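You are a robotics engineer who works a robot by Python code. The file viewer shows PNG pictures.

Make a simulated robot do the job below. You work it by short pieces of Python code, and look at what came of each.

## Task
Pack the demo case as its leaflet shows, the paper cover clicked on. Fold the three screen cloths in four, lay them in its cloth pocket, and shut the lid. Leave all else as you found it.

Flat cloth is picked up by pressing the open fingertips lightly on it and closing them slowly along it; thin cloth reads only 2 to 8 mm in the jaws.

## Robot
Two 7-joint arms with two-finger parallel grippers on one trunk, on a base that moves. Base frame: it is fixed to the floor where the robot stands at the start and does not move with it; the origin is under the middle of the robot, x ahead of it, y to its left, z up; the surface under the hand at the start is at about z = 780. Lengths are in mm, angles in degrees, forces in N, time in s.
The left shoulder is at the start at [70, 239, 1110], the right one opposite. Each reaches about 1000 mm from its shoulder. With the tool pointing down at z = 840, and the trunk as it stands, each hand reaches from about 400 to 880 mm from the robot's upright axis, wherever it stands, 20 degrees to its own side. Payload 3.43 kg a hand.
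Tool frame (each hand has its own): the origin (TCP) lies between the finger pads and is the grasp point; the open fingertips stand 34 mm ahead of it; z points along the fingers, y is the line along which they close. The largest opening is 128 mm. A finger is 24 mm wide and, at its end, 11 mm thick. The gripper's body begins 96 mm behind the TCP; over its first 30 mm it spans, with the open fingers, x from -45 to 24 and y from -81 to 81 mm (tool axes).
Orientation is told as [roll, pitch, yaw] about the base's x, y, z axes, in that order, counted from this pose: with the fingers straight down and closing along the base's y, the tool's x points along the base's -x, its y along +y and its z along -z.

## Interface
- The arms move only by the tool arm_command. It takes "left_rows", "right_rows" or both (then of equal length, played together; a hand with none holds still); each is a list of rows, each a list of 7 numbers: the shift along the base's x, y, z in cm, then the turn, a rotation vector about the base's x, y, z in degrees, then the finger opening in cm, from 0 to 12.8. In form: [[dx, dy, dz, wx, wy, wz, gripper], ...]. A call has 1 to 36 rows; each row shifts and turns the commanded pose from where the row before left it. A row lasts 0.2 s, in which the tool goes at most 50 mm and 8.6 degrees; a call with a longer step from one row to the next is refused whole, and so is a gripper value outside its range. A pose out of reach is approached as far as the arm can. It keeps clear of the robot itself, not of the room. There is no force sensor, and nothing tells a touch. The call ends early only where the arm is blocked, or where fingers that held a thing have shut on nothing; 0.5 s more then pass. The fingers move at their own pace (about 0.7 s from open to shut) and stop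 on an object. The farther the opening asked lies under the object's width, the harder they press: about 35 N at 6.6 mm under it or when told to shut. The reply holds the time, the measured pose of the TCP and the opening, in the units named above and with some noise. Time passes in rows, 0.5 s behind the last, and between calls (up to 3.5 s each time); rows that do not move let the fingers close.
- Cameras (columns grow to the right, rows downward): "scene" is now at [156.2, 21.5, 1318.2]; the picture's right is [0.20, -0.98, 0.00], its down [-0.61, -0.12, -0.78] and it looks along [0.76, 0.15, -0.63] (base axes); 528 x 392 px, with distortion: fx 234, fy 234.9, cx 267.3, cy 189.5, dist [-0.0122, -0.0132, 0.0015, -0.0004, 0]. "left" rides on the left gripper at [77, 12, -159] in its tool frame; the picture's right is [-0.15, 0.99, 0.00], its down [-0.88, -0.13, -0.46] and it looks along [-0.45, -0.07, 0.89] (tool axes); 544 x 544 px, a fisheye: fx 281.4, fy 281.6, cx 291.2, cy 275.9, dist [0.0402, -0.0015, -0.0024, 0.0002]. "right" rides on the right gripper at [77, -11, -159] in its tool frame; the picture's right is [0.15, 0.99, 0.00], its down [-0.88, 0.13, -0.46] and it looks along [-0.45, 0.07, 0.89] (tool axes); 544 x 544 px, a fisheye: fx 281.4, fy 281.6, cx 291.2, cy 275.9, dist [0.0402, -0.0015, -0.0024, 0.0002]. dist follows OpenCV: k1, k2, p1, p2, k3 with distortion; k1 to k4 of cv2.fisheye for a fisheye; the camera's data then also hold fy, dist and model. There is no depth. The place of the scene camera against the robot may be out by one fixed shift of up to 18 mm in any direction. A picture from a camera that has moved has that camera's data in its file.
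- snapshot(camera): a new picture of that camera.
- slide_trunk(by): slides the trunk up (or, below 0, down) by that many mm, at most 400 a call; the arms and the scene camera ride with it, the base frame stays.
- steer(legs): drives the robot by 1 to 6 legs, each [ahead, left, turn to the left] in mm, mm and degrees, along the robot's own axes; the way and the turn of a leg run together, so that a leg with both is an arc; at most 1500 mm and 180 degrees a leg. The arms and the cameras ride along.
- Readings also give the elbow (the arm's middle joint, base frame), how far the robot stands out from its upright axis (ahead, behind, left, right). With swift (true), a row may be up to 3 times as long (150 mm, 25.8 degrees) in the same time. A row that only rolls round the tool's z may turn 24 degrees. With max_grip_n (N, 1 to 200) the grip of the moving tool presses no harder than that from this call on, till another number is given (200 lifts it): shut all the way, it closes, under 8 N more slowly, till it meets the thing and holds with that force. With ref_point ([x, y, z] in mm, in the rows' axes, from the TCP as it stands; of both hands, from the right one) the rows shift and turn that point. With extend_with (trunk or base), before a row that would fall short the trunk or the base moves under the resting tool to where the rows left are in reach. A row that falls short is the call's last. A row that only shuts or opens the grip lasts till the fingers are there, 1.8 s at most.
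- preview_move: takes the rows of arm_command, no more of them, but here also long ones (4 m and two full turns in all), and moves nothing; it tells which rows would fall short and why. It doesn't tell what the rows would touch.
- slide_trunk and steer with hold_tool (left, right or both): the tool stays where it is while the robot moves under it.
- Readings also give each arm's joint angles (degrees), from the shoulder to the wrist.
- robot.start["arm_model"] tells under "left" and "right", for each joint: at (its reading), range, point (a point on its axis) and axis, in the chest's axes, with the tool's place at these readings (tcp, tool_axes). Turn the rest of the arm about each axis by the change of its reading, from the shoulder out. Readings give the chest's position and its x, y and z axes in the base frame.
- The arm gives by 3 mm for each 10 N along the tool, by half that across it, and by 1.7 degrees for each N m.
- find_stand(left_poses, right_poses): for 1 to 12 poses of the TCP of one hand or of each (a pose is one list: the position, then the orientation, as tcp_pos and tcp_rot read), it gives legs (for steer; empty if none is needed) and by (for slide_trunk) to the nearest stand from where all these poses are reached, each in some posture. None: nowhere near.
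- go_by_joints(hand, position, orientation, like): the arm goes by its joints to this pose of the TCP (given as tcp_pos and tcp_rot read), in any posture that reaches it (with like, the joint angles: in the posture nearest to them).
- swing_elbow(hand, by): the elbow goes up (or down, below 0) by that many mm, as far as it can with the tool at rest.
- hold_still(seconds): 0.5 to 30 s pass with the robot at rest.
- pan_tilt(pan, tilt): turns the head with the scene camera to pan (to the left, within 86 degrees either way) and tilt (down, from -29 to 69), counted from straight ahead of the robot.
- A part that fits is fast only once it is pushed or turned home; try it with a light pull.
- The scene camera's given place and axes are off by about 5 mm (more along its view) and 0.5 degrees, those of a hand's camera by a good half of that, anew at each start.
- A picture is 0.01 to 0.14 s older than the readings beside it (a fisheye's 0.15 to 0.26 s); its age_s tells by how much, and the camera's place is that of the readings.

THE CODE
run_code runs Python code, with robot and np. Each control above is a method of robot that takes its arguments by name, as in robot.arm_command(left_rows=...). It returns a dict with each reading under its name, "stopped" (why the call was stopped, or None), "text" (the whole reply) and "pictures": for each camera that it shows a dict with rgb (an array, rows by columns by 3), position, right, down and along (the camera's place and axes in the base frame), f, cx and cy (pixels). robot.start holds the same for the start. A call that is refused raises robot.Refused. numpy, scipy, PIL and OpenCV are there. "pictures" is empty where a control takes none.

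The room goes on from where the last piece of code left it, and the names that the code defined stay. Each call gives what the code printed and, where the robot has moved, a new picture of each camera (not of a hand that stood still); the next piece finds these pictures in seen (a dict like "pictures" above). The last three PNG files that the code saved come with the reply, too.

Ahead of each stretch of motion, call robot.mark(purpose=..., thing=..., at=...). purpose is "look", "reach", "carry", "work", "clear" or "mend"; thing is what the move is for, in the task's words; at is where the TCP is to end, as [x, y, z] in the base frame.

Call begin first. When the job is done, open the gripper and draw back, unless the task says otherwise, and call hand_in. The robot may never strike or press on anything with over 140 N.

Request:
begin()

```text
The code runs in /workdir/runs/start0.
clock: 0.0
left_tcp_pos: [620.5, 383.7, 1006.5]
left_tcp_rot: [0.0, 0.0, 0.0]
left_finger_gap: 128.0
left_joint angles: [107.7, 53.9, -95.7, 92.5, 100.7, -98.0, 38.8]
left_elbow: [337.0, 566.0, 1192.0]
right_tcp_pos: [507.9, -120.8, 1020.5]
right_tcp_rot: [0.0, 0.1, 0.0]
right_finger_gap: 128.0
right_joint angles: [104.8, 33.5, -84.5, 115.0, -73.1, 96.9, -96.9]
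right_elbow: [432.0, -449.0, 1209.0]
trunk travel left (down, up): [-590.0, 350.0]
robot x, y, heading: [1.1, 0.8, -0.1]
stands out: [680.0, 300.0, 640.0, 520.0]
chest position: [4.6, 0.9, 1109.5]
chest axes: [[1.0, 0.0, -0.0042], [0.0, 1.0, -0.0008], [0.0042, 0.0008, 1.0]]
head pan, tilt: [11.5, 38.6]
at 0 s; pictures: scene, right, left
```

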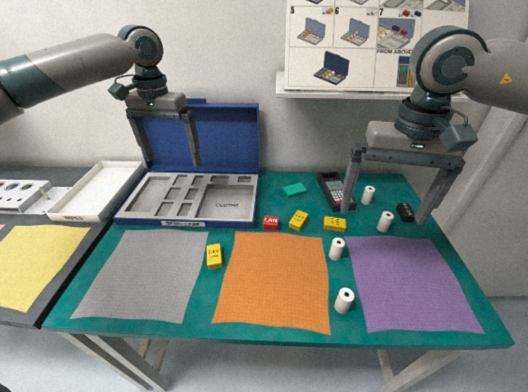

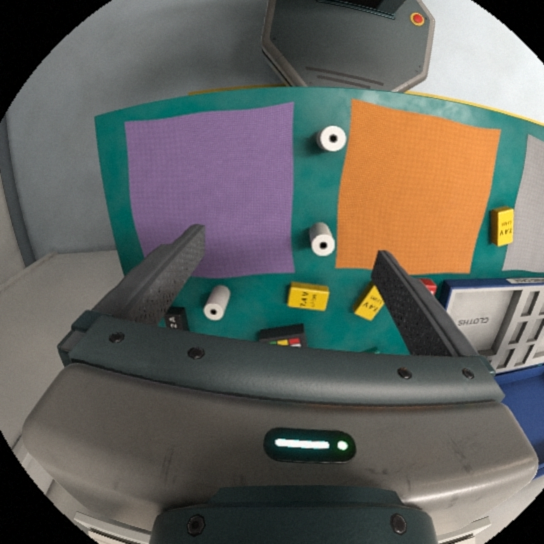

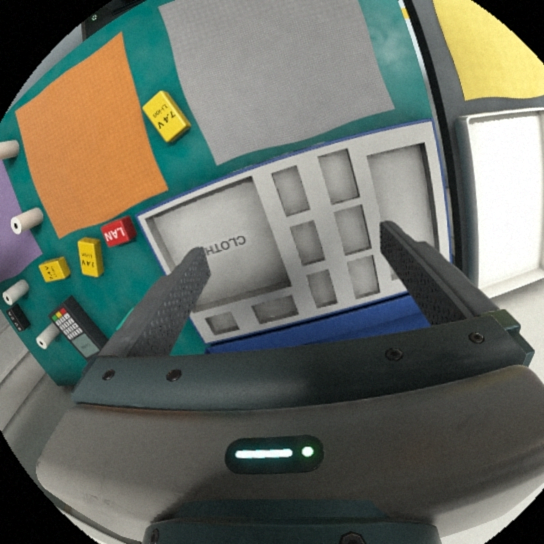

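```python
from PIL import Image
import cv2, json
print(robot.start.keys())
for k,v in robot.start['pictures'].items():
    print(k, {a:(b if a!='rgb' else b.shape) for a,b in v.items()})
def save(p, name, sc=2, box=None):
    im = Image.fromarray(p['rgb'] if isinstance(p,dict) else p)
    if box: im = im.crop(box)
    im = im.resize((int(im.width*sc), int(im.height*sc)), Image.LANCZOS)
    im.save(name)
P0 = robot.start['pictures']
save(P0['scene'],'s.png',3); save(P0['left'],'l.png',2.5); save(P0['right'],'r.png',2.5)
print(robot.start['arm_model'])
print([m for m in dir(robot) if not m.startswith('_')])
```

```text
dict_keys(['stopped', 'text', 'clock', 'left_tcp_pos', 'left_tcp_rot', 'left_finger_gap', 'left_joint angles', 'left_elbow', 'right_tcp_pos', 'right_tcp_rot', 'right_finger_gap', 'right_joint angles', 'right_elbow', 'trunk travel left (down, up)', 'robot x, y, heading', 'stands out', 'chest position', 'chest axes', 'head pan, tilt', 'pictures', 'arm_model'])
scene {'position': array([ 156.2,   21.5, 1318.2]), 'right': array([ 0.1988, -0.98  ,  0.    ]), 'down': array([-0.6145, -0.1246, -0.779 ]), 'along': array([ 0.7635,  0.1549, -0.627 ]), 'f': 234.0, 'cx': 267.3, 'cy': 189.5, 'fy': 234.9, 'dist': array([-0.0122, -0.0132,  0.0015, -0.0004,  0.    ]), 'model': 'radial', 'age_s': 0.028, 'rgb': (392, 528, 3)}
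right {'position': array([ 431.2, -132.4, 1179.7]), 'right': array([-0.1447,  0.9894, -0.0012]), 'down': array([0.881 , 0.1293, 0.4551]), 'along': array([ 0.4505,  0.0648, -0.8904]), 'f': 281.4, 'cx': 291.2, 'cy': 275.9, 'fy': 281.6, 'dist': array([ 0.0402, -0.0015, -0.0024,  0.0002]), 'model': 'fisheye', 'age_s': 0.223, 'rgb': (544, 544, 3)}
left {'position': array([ 543.4,  395.6, 1165.7]), 'right': array([ 0.1479,  0.989 , -0.0018]), 'down': array([ 0.8801, -0.1308,  0.4564]), 'along': array([ 0.4511, -0.0692, -0.8898]), 'f': 281.4, 'cx': 291.2, 'cy': 275.9, 'fy': 281.6, 'dist': array([ 0.0402, -0.0015, -0.0024,  0.0002]), 'model': 'fisheye', 'age_s': 0.21, 'rgb': (544, 544, 3)}
{'left': {'at': [107.74, 53.87, -95.71, 92.46, 100.69, -98.02, 38.83], 'range': [[-66.0, 170.0], [-23.0, 147.0], [-147.0, 147.0], [2.0, 144.0], [-164.0, 164.0], [-115.0, 115.0], [-172.0, 172.0]], 'point': [[65.4, 162.4, 0.8], [65.4, 238.5, 0.8], [137.4, 342.3, 24.3], [331.6, 565.3, 84.1], [434.0, 523.9, 105.9], [610.3, 381.8, 139.1], [610.7, 381.9, 84.1]], 'axis': [[0.0, -1.0, -0.0008], [-0.3087, -0.0008, 0.9511], [-0.5608, -0.8075, -0.1827], [0.2308, 0.0594, -0.9712], [-0.7703, 0.621, -0.1451], [-0.6269, -0.779, -0.0056], [-0.0079, -0.0009, 1.0]], 'slides': [False, False, False, False, False, False, False], 'tcp': [612.1, 382.0, -96.9], 'tool_axes': [[-1.0, -0.0001, -0.0079], [-0.0001, 1.0, 0.0009], [0.0079, 0.0009, -1.0]]}, 'right': {'at': [104.76, 33.46, -84.49, 114.95, -73.13, 96.93, -96.88], 'range': [[-66.0, 170.0], [-23.0, 147.0], [-147.0, 147.0], [2.0, 144.0], [-164.0, 164.0], [-115.0, 115.0], [-172.0, 172.0]], 'point': [[65.4, -164.2, 0.5], [65.4, -240.3, 0.4], [168.9, -311.2, 28.1], [427.1, -449.5, 100.4], [470.6, -348.3, 123.2], [497.7, -122.8, 151.3], [498.1, -122.7, 96.3]], 'axis':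 [[0.0, -1.0, -0.0008], [0.2587, 0.0008, -0.9659], [0.8058, -0.5516, 0.2154], [-0.3087, -0.0809, 0.9477], [0.1182, 0.9854, 0.1227], [-0.9928, 0.1199, -0.007], [0.0072, 0.0011, -1.0]], 'slides': [False, False, False, False, False, False, False], 'tcp': [499.4, -122.5, -84.7], 'tool_axes': [[-1.0, 0.0002, -0.0072], [0.0002, 1.0, 0.0011], [0.0072, 0.0011, -1.0]]}}
['Refused', 'start']
at 0 s; pictures: s.png, l.png, r.png
```

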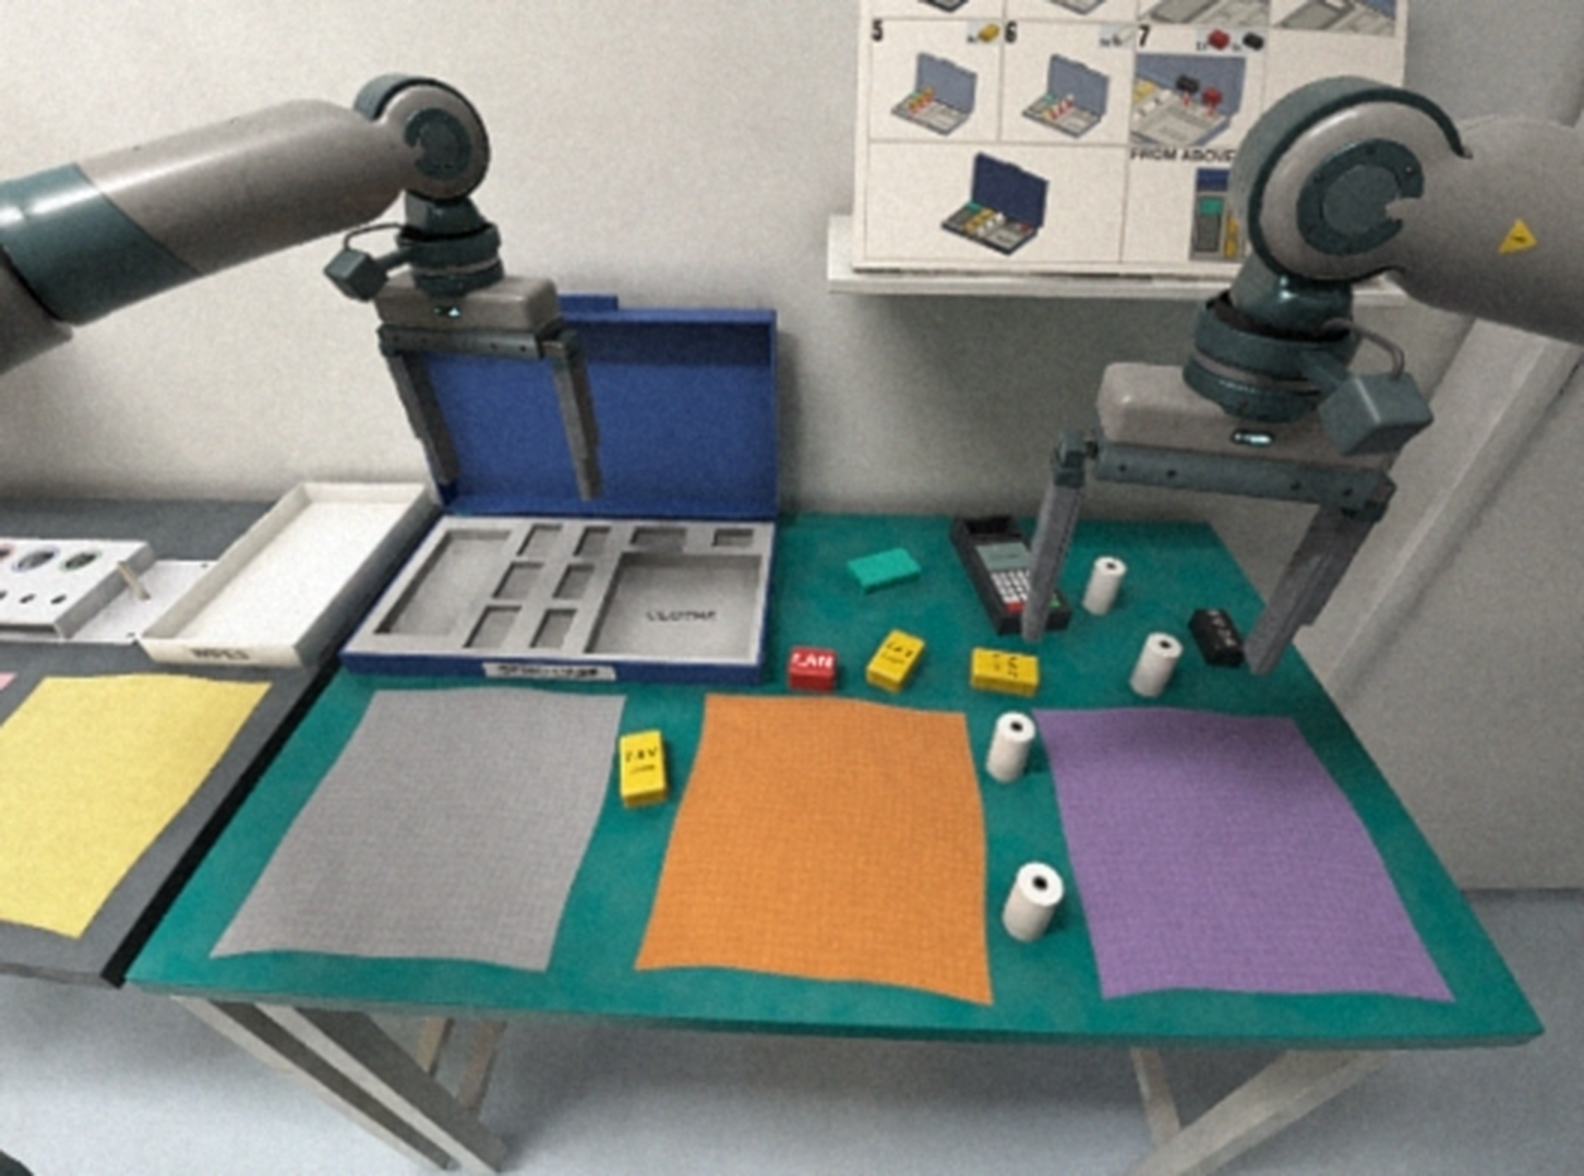

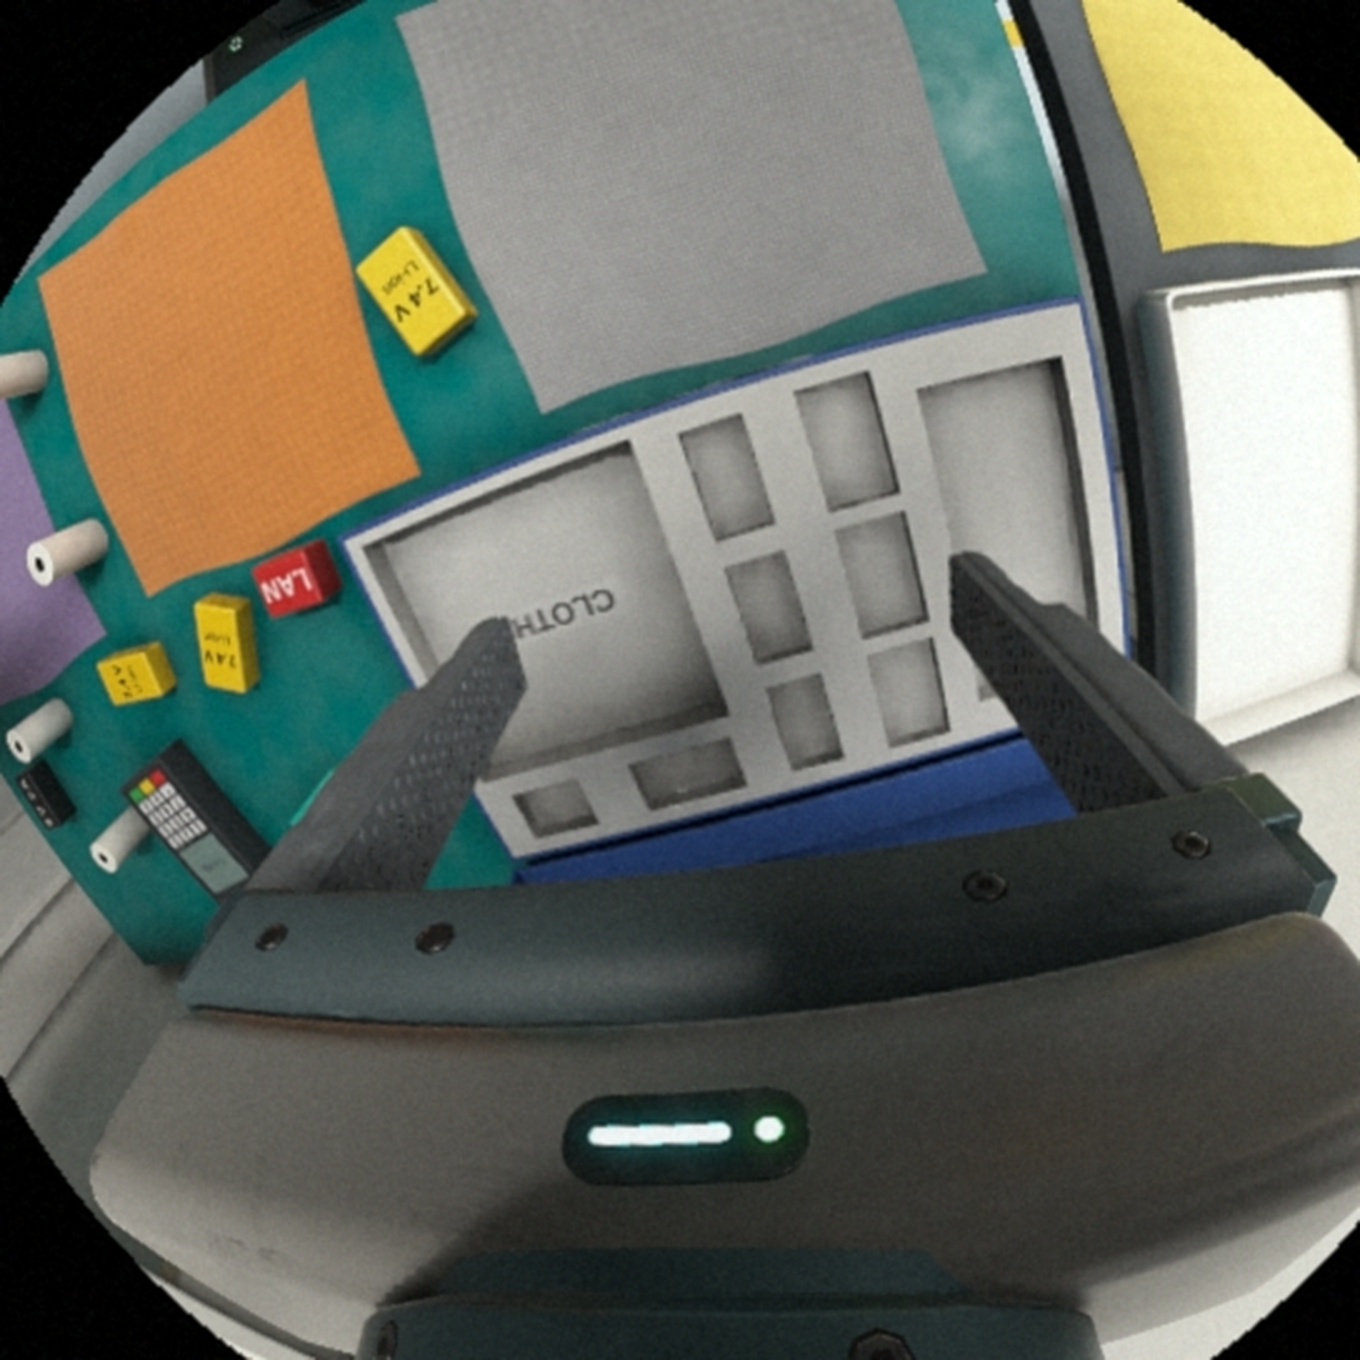

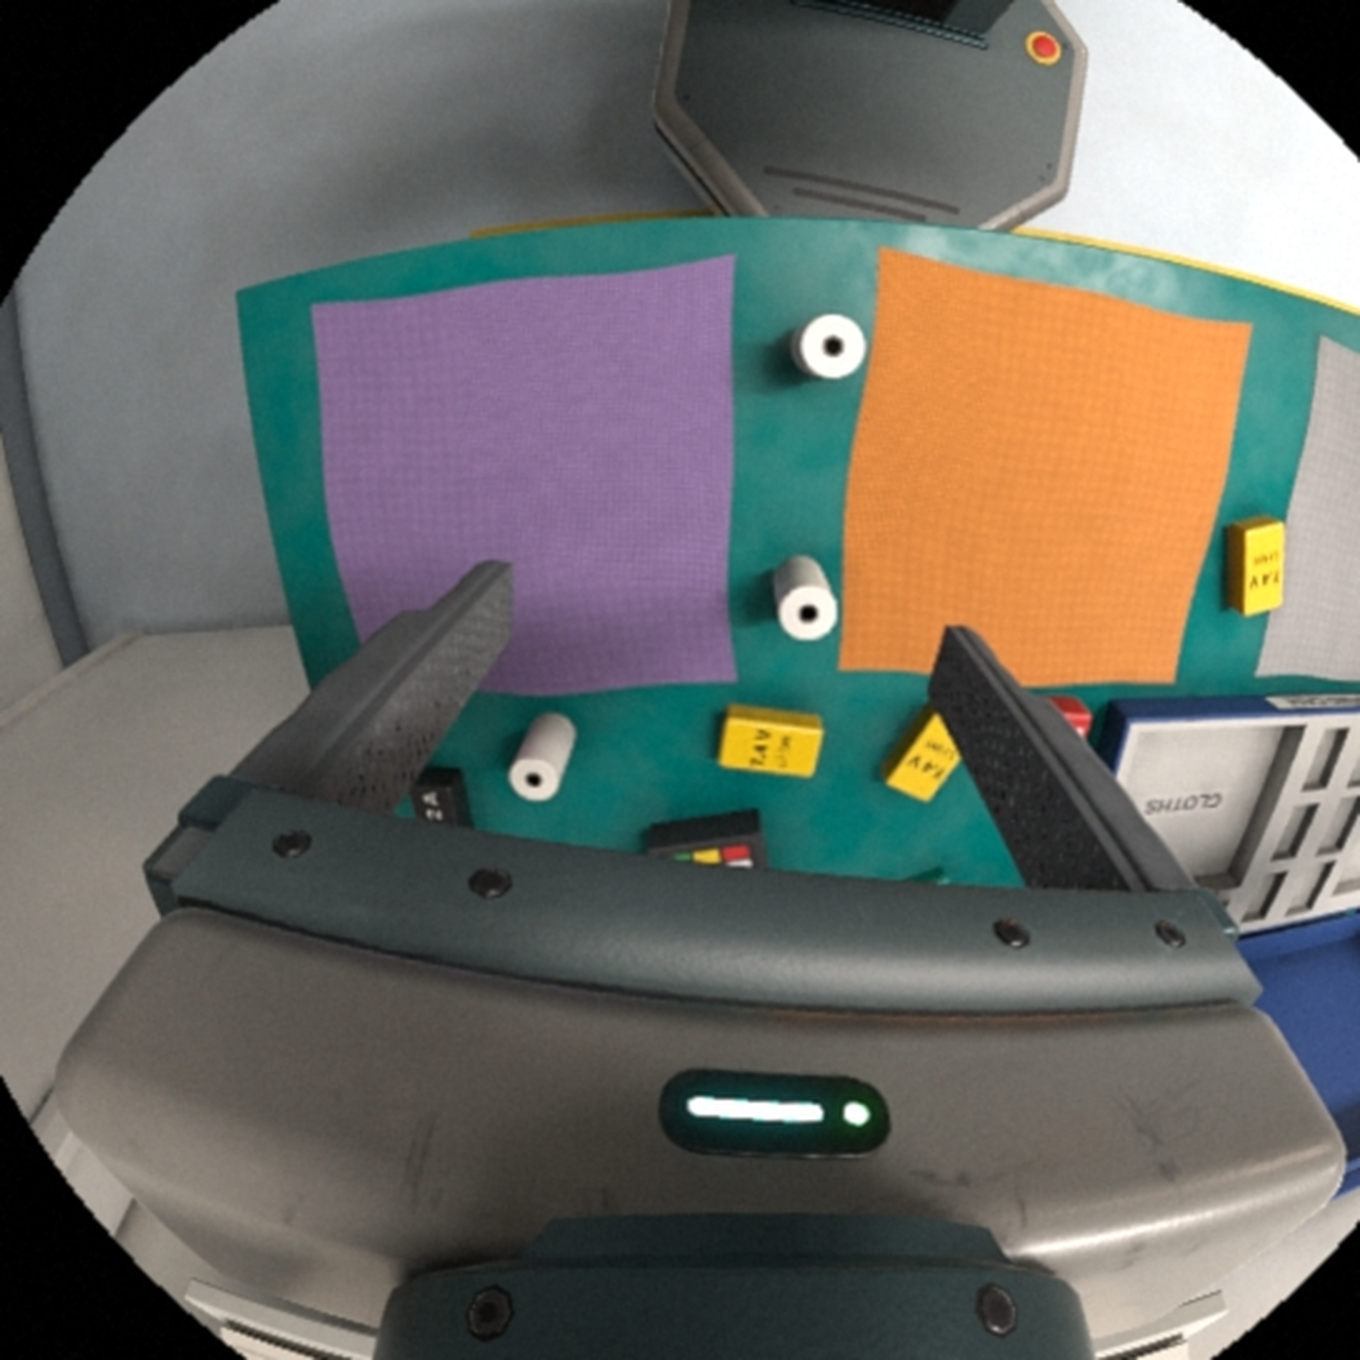

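```python
import pickle
from scipy.spatial.transform import Rotation as Rot
def ray(p, uv):
    uv = np.atleast_2d(np.array(uv, float))
    K = np.array([[p['f'],0,p['cx']],[0,p['fy'],p['cy']],[0,0,1]])
    if p['model']=='fisheye':
        x=(uv[:,0]-p['cx'])/p['f']; y=(uv[:,1]-p['cy'])/p['fy']
        td=np.hypot(x,y); t=td.copy(); k=p['dist']
        for _ in range(12):
            f=t*(1+k[0]*t**2+k[1]*t**4+k[2]*t**6+k[3]*t**8)-td
            df=1+3*k[0]*t**2+5*k[1]*t**4+7*k[2]*t**6+9*k[3]*t**8
            t-=f/df
        s=np.sin(t)/np.maximum(td,1e-9)
        d=np.stack([x*s,y*s,np.cos(t)],1)
    else:
        n = cv2.undistortPoints(uv.reshape(-1,1,2), K, np.array(p['dist'],float)).reshape(-1,2)
        d = np.c_[n, np.ones(len(n))]
    M = np.array([p['right'],p['down'],p['along']])
    w = d@M
    return w/np.linalg.norm(w,axis=1,keepdims=True)
def onz(p, uv, z):
    d = ray(p,uv); o=np.array(p['position'])
    t=(z-o[2])/d[:,2]
    r = o+d*t[:,None]
    return r if len(r)>1 else r[0]
def proj(p, X):
    X=np.atleast_2d(np.array(X,float))
    M = np.array([p['right'],p['down'],p['along']])
    c=(X-p['position'])@M.T
    k=p['dist']
    if p['model']=='fisheye':
        r=np.hypot(c[:,0],c[:,1]); t=np.arctan2(r,c[:,2])
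        td=t*(1+k[0]*t**2+k[1]*t**4+k[2]*t**6+k[3]*t**8)
        s=td/np.maximum(r,1e-9)
        return np.stack([p['cx']+p['f']*c[:,0]*s,p['cy']+p['fy']*c[:,1]*s],1)
    x=c[:,0]/c[:,2]; y=c[:,1]/c[:,2]; r2=x*x+y*y
    rad=1+k[0]*r2+k[1]*r2**2+k[4]*r2**3
    xd=x*rad+2*k[2]*x*y+k[3]*(r2+2*x*x); yd=y*rad+k[2]*(r2+2*y*y)+2*k[3]*x*y
    uv=np.stack([p['cx']+p['f']*xd,p['cy']+p['fy']*yd],1)
    uv[(c[:,2]<=0)|(r2>3.5)]=-1e4
    return uv
def tri(obs):
    A=np.zeros((3,3)); b=np.zeros(3); L=[]
    for p,uv in obs:
        d=ray(p,uv)[0]; o=np.array(p['position']); Q=np.eye(3)-np.outer(d,d); A+=Q; b+=Q@o; L.append((Q,o))
    X=np.linalg.solve(A,b)
    return X, [round(float(np.linalg.norm(Q@(X-o))),1) for Q,o in L]
def avgsnap(cam,n=6):
    ps=[robot.snapshot(camera=cam)['pictures'][cam] for _ in range(n)]
    p=dict(ps[-1]); p['rgb']=np.clip(np.mean([q['rgb'].astype(float) for q in ps],0)+.5,0,255).astype(np.uint8)
    for k in ('position','right','down','along'): p[k]=np.mean([q[k] for q in ps],0)
    return p
np.set_printoptions(precision=1, suppress=True, linewidth=160)
S0=avgsnap('scene'); L0=avgsnap('left'); R0=avgsnap('right')
robot.mark(purpose='look', thing='leaflet', at=[508,-121,1020])
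r=robot.pan_tilt(pan=-8, tilt=8)
print(r['text'])
S1=avgsnap('scene')
save(S1,'s.png',3)
```

```text
clock: 1.4
left_tcp_pos: [620.9, 383.4, 1006.2]
left_tcp_rot: [-0.1, 0.1, 0.0]
left_finger_gap: 128.0
left_joint angles: [107.7, 53.8, -95.7, 92.3, 100.7, -98.0, 38.8]
left_elbow: [337.0, 566.0, 1192.0]
right_tcp_pos: [508.3, -121.1, 1020.7]
right_tcp_rot: [-0.1, 0.1, 0.0]
right_finger_gap: 128.0
right_joint angles: [104.8, 33.5, -84.5, 114.8, -73.1, 97.0, -97.0]
right_elbow: [432.0, -449.0, 1209.0]
trunk travel left (down, up): [-590.0, 350.0]
robot x, y, heading: [1.1, 0.8, -0.1]
stands out: [680.0, 300.0, 640.0, 520.0]
chest position: [4.6, 0.9, 1109.5]
chest axes: [[1.0, 0.0, -0.0042], [0.0, 1.0, -0.0008], [0.0042, 0.0008, 1.0]]
head pan, tilt: [-7.9, 8.0]
at 1 s; pictures: scene, s.png
```

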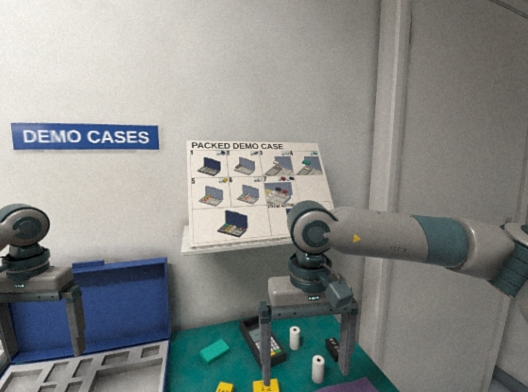

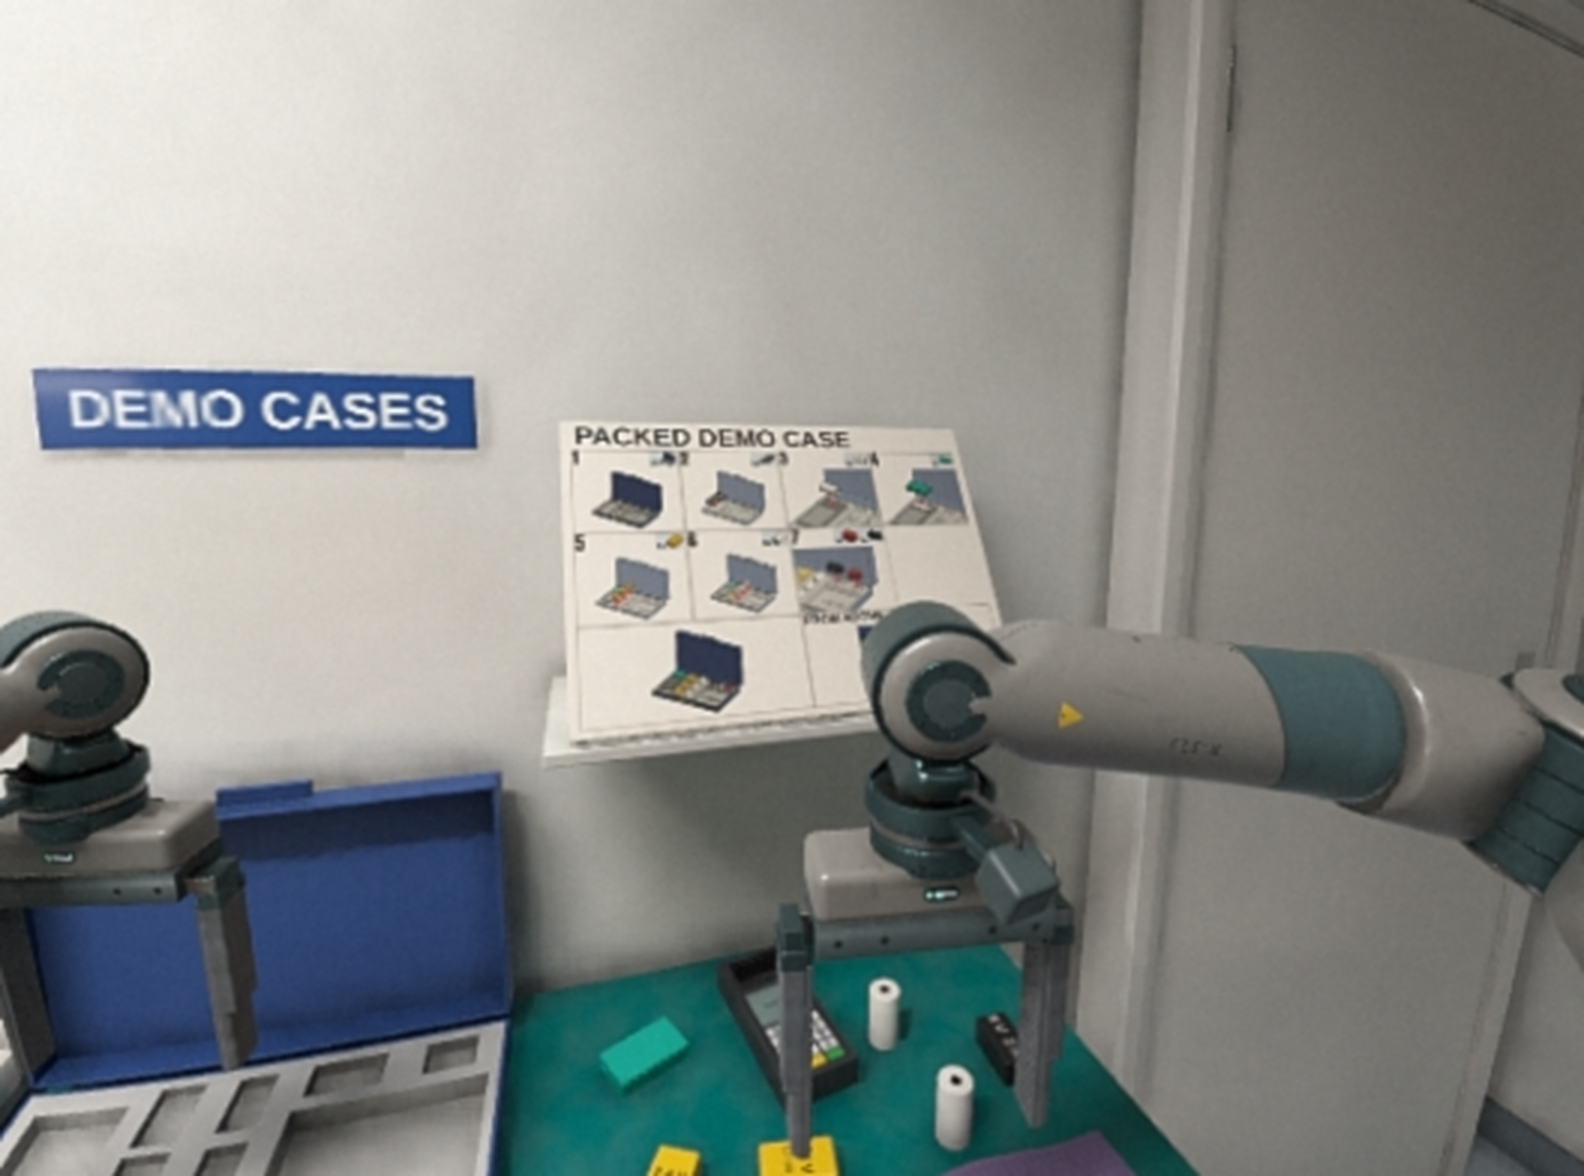

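```python
S1=avgsnap('scene',16)
save(S1,'a.png',9,(180,135,340,255))
def ortho(p, z, xr, yr, s=2, grid=50):
    # top view: up=+x, left=+y
    xs=np.arange(xr[1],xr[0],-1/s); ys=np.arange(yr[1],yr[0],-1/s)
    Y,X=np.meshgrid(ys,xs)
    uv=proj(p,np.stack([X.ravel(),Y.ravel(),np.full(X.size,z)],1)).reshape(X.shape+(2,)).astype(np.float32)
    im=cv2.remap(p['rgb'],uv[...,0],uv[...,1],cv2.INTER_CUBIC)
    im=np.ascontiguousarray(im)
    if grid:
        ov=im.copy()
        for x in range(int(np.ceil(xr[0]/grid)*grid),int(xr[1])+1,grid):
            v=int(round((xr[1]-x)*s)); cv2.line(ov,(0,v),(im.shape[1],v),(255,255,255),1)
        for y in range(int(np.ceil(yr[0]/grid)*grid),int(yr[1])+1,grid):
            u=int(round((yr[1]-y)*s)); cv2.line(ov,(u,0),(u,im.shape[0]),(255,255,255),1)
        im=cv2.addWeighted(im,.72,ov,.28,0)
        for x in range(int(np.ceil(xr[0]/grid)*grid),int(xr[1])+1,grid):
            v=int(round((xr[1]-x)*s)); cv2.putText(im,str(x),(2,v-2),0,.45,(255,0,255),1,cv2.LINE_AA)
        for y in range(int(np.ceil(yr[0]/grid)*grid),int(yr[1])+1,grid):
            u=int(round((yr[1]-y)*s)); cv2.putText(im,str(y),(u+2,12),0,.45,(255,0,255),1,cv2.LINE_AA)
    return im
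Image.fromarray(ortho(S0,780,(250,1050),(-550,750),1.25)).save('b.png')
for uv in [(187,141),(317,143),(191,247)]: print(ray(S1,uv))
```

```text
[[1.  0.2 0.1]]
[[ 0.9 -0.3  0.1]]
[[ 0.9  0.2 -0.4]]
at 1 s; pictures: a.png, b.png
```

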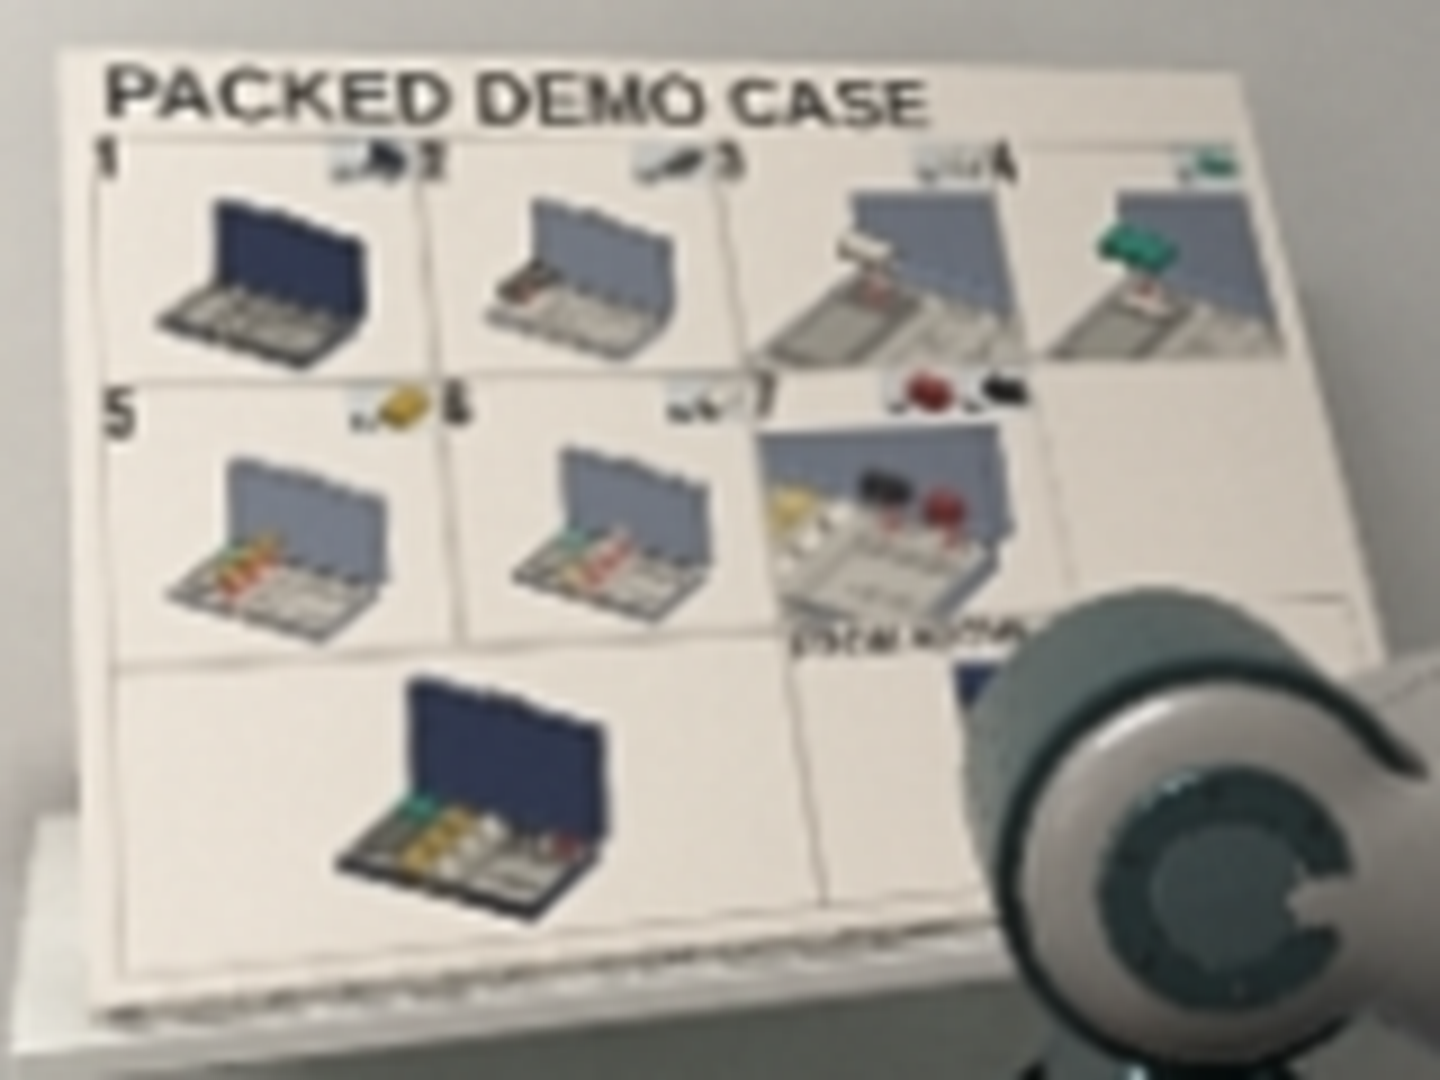

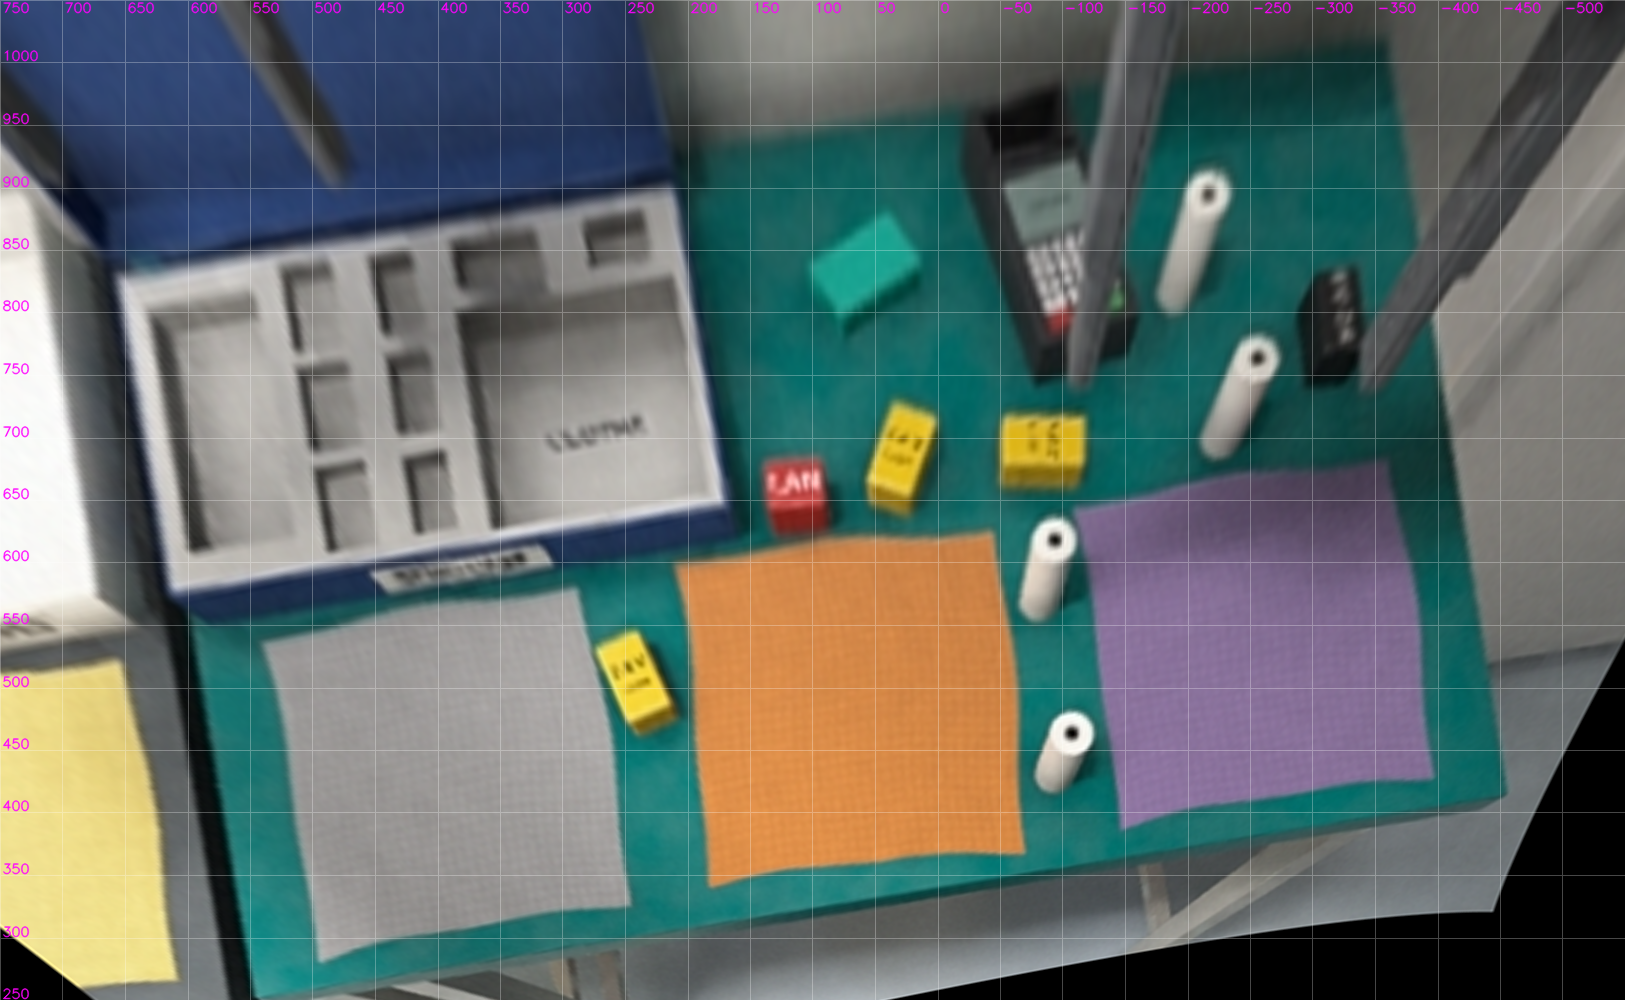

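```python
TH=np.radians(9.2); U=np.array([np.cos(TH),np.sin(TH),0]); V=np.array([-np.sin(TH),np.cos(TH),0]); Z=np.array([0,0,1.])
def tf(X): X=np.array(X,float); return np.stack([X@U,X@V,X@Z],-1)
def onplane(p,uv,n,c):
    d=ray(p,uv); o=np.array(p['position']); t=(c-o@n)/(d@n); r=o+d*t[:,None]; return r if len(r)>1 else r[0]
print('table back', tf([945,100,780]), tf([1015,-350,780]), 'front', tf([250,550,780]), tf([413,-455,780]))
for wall in (955,985):
    a=onplane(S1,(184.5,226),U,wall); print('shelf rear-left',a,tf(a))
    b=onplane(S1,(181,252),V,tf(a)[1]); print('shelf front-left',b,tf(b), tf(onz(S1,(181,252),a[2])))
    c=onplane(S1,(187,141),U,wall-10); d=onplane(S1,(317,143),U,wall-10); print('top',tf(c),tf(d))
    e=onz(S1,(191,247),a[2]); print('bottom',tf(e))
    f=onz(S0,(467,96),a[2]); print('shelf right?',tf(f))
save(R0,'a.png',4,(40,440,544,544))
save(S0,'b.png',6,(260,0,528,130))
```

```text
table back [948.8 -52.4 780. ] [ 946.  -507.8  780. ] front [334.7 503.  780. ] [ 334.9 -515.2  780. ]
shelf rear-left [ 942.8  152.4 1148.3] [ 955.    -0.2 1148.3]
shelf front-left [ 731.6  118.3 1146.3] [ 741.1   -0.2 1146.3] [ 736.    -0.6 1148.3]
top [ 945.   -20.4 1421.6] [ 945.  -472.8 1422.9]
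bottom [ 761.7  -23.2 1148.3]
shelf right? [ 747.8 -463.8 1148.3]
shelf rear-left [ 972.1  158.8 1139.6] [ 985.     1.3 1139.6]
shelf front-left [ 753.   123.3 1137.5] [ 763.     1.3 1137.5] [ 757.7    0.9 1139.6]
top [ 975.   -19.6 1423.3] [ 975.  -489.4 1424.6]
bottom [ 784.3  -22.6 1139.6]
shelf right? [ 778.  -487.4 1139.6]
at 1 s; pictures: b.png
```

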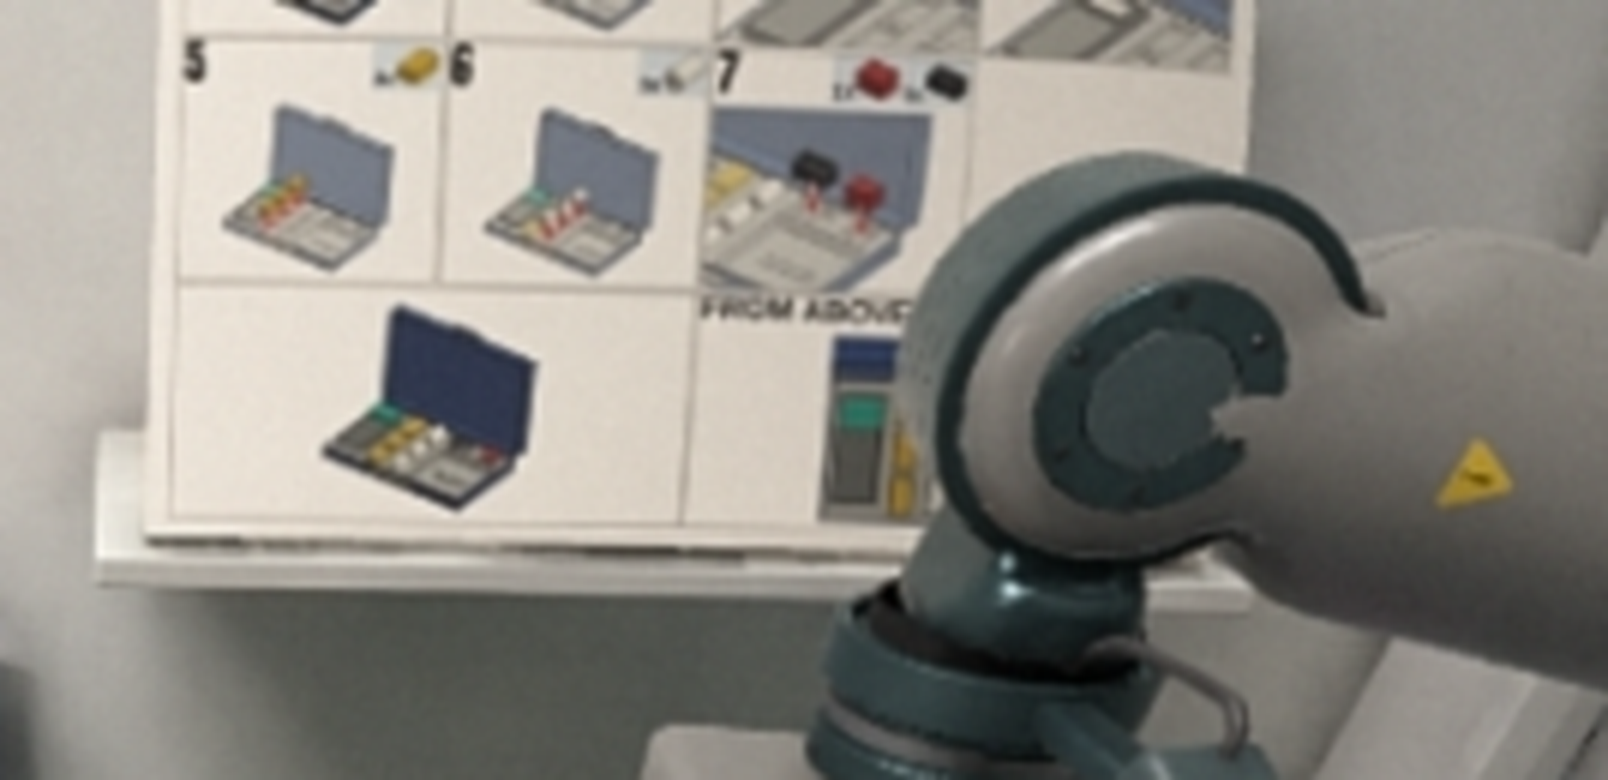

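```python
from scipy.spatial.transform import Slerp
RD=np.diag([-1.,1,-1])
def R_of(rpy): return Rot.from_euler('xyz',rpy,degrees=True).as_matrix()@RD
def rpy_of(R): return Rot.from_matrix(R@RD.T).as_euler('xyz',degrees=True)
def rv(axis,deg): a=np.array(axis,float); return Rot.from_rotvec(a/np.linalg.norm(a)*np.radians(deg)).as_matrix()
def W(u,v,z): return u*U+v*V+z*Z
ST=dict(r); GR={'left':128.,'right':128.}
def upd(r):
    for k,v in r.items():
        if k not in('pictures',): ST[k]=v
    return r
def pose(h): return np.array(ST[h+'_tcp_pos'],float), R_of(ST[h+'_tcp_rot'])
def mkrows(h,wps,start=None):
    """wps: dicts p,R,g(mm),v(mm/row),w(deg/row),b(blend mm),n(rows),hold"""
    p,R = start if start is not None else pose(h); g=GR[h]
    K=[dict(p=p,R=R,g=g)]
    for w in wps:
        q=dict(w); q['p']=np.array(w.get('p',K[-1]['p']),float); q['R']=w.get('R',K[-1]['R']); q['g']=w.get('g',K[-1]['g']); K.append(q)
    # durations in rows
    T=[0.]
    for a,b in zip(K[:-1],K[1:]):
        d=np.linalg.norm(b['p']-a['p']); an=np.degrees(Rot.from_matrix(b['R']@a['R'].T).magnitude())
        n=max(d/b.get('v',44),an/b.get('w',7.8),b.get('n',1),1)
        T.append(T[-1]+np.ceil(n-1e-6))
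    T=np.array(T); N=int(T[-1])
    PP=np.array([k['p'] for k in K]); sl=Slerp(T,Rot.from_matrix([k['R'] for k in K]))
    def lin(t): return np.array([np.interp(t,T,PP[:,i]) for i in range(3)])
    def pos(t):
        for i in range(1,len(K)-1):
            b=K[i].get('b',0)
            if b>0:
                va=np.linalg.norm(PP[i]-PP[i-1])/(T[i]-T[i-1]); vb=np.linalg.norm(PP[i+1]-PP[i])/(T[i+1]-T[i])
                if min(va,vb)<1e-6: continue
                ta=min(b/va,(T[i]-T[i-1])/2); tb=min(b/vb,(T[i+1]-T[i])/2); tt=min(ta,tb)
                if abs(t-T[i])<tt:
                    s=(t-T[i]+tt)/(2*tt); return (1-s)**2*lin(T[i]-tt)+2*s*(1-s)*PP[i]+s*s*lin(T[i]+tt)
        return lin(t)
    rows=[]; pp,Rp=p,R; poses=[]
    for t in range(1,N+1):
        pn=pos(t); Rn=sl(t).as_matrix()
        i=int(np.searchsorted(T,t))
        gg=np.interp(t,T,[k['g'] for k in K]) if K[i].get('ramp') else K[i]['g']
        rows.append([*((pn-pp)/10),*np.degrees(Rot.from_matrix(Rn@Rp.T).as_rotvec()),gg/10]); pp,Rp=pn,Rn; poses.append((pn,Rn,gg))
    return [[float(x) for x in r] for r in rows], poses
def brief(r,h=None):
    for hh in ([h] if h else ['left','right']):
        print(hh,'tf',tf(r[hh+'_tcp_pos']),'rot',r[hh+'_tcp_rot'],'gap',r[hh+'_finger_gap'],'J',r[hh+'_joint angles'],'elb',tf(r[hh+'_elbow']))
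    print('t',r['clock'],'stopped',r['stopped'],'chest z',r['chest position'][2])
CMD={}
def go(h,wps,start=None,**kw):
    rows,poses=mkrows(h,wps,start)
    for i in range(0,len(rows),36):
        r=upd(robot.arm_command(**{h+'_rows':rows[i:i+36]},**kw))
        if r['stopped']: print(r['text']); break
    GR[h]=rows[-1][6]*10; CMD[h]=poses[-1][:2]
    brief(r,h)
    e=np.array(r[h+'_tcp_pos'])-poses[-1][0]
    print('  err',tf(e), 'ang %.1f'%np.degrees(Rot.from_matrix(R_of(r[h+'_tcp_rot'])@poses[-1][1].T).magnitude()))
    return r
def prev(h,wps,start=None):
    rows,poses=mkrows(h,wps,start)
    while len(rows)>36:
        ps=[start or pose(h)]+[q[:2] for q in poses[1::2]]+([poses[-1][:2]] if len(poses)%2 else [])
        poses=[(a,b,0) for a,b in ps[1:]]
        rows=[[*map(float,(b[0]-a[0])/10),*map(float,np.degrees(Rot.from_matrix(b[1]@a[1].T).as_rotvec())),GR[h]/10] for a,b in zip(ps[:-1],ps[1:])]
    r=robot.preview_move(**{h+'_rows':rows}); print(len(rows),'rows:',r['text'][:700]); return r
RT=rv(Z,9.2)@RD
Rlook=rv(V,-60)@RT
wl=[dict(p=W(770,-270,1345),R=Rlook)]
x=prev('right',wl); print(x.keys())
```

```text
10 rows: every row is in reach
dict_keys(['stopped', 'text', 'every row is in reach', 'pictures'])
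at 1 s; pictures: scene
```

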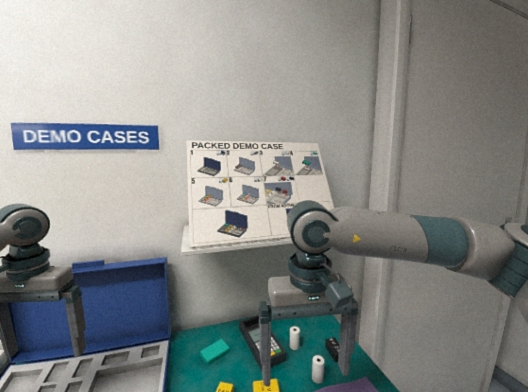

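```python
robot.mark(purpose='look', thing='leaflet', at=W(770,-270,1345).tolist())
r=go('right',wl)
R1=avgsnap('right',10); S2=avgsnap('scene',6)
im=Image.fromarray(R1['rgb']).rotate(180); im=im.crop((0,180,544,544)); im.resize((544*3,364*3),Image.LANCZOS).save('a.png')
```

```text
right tf [ 768.8 -269.9 1345. ] rot [0.2, -60.3, 9.2] gap 128.0 J [117.1, 28.0, -77.6, 78.8, -112.3, 74.5, -135.8] elb [ 345.8 -473.4 1296. ]
t 4.7 stopped None chest z 1110.1
  err [-1.2  0.1  0. ] ang 0.4
at 5 s; pictures: scene, right, a.png
```

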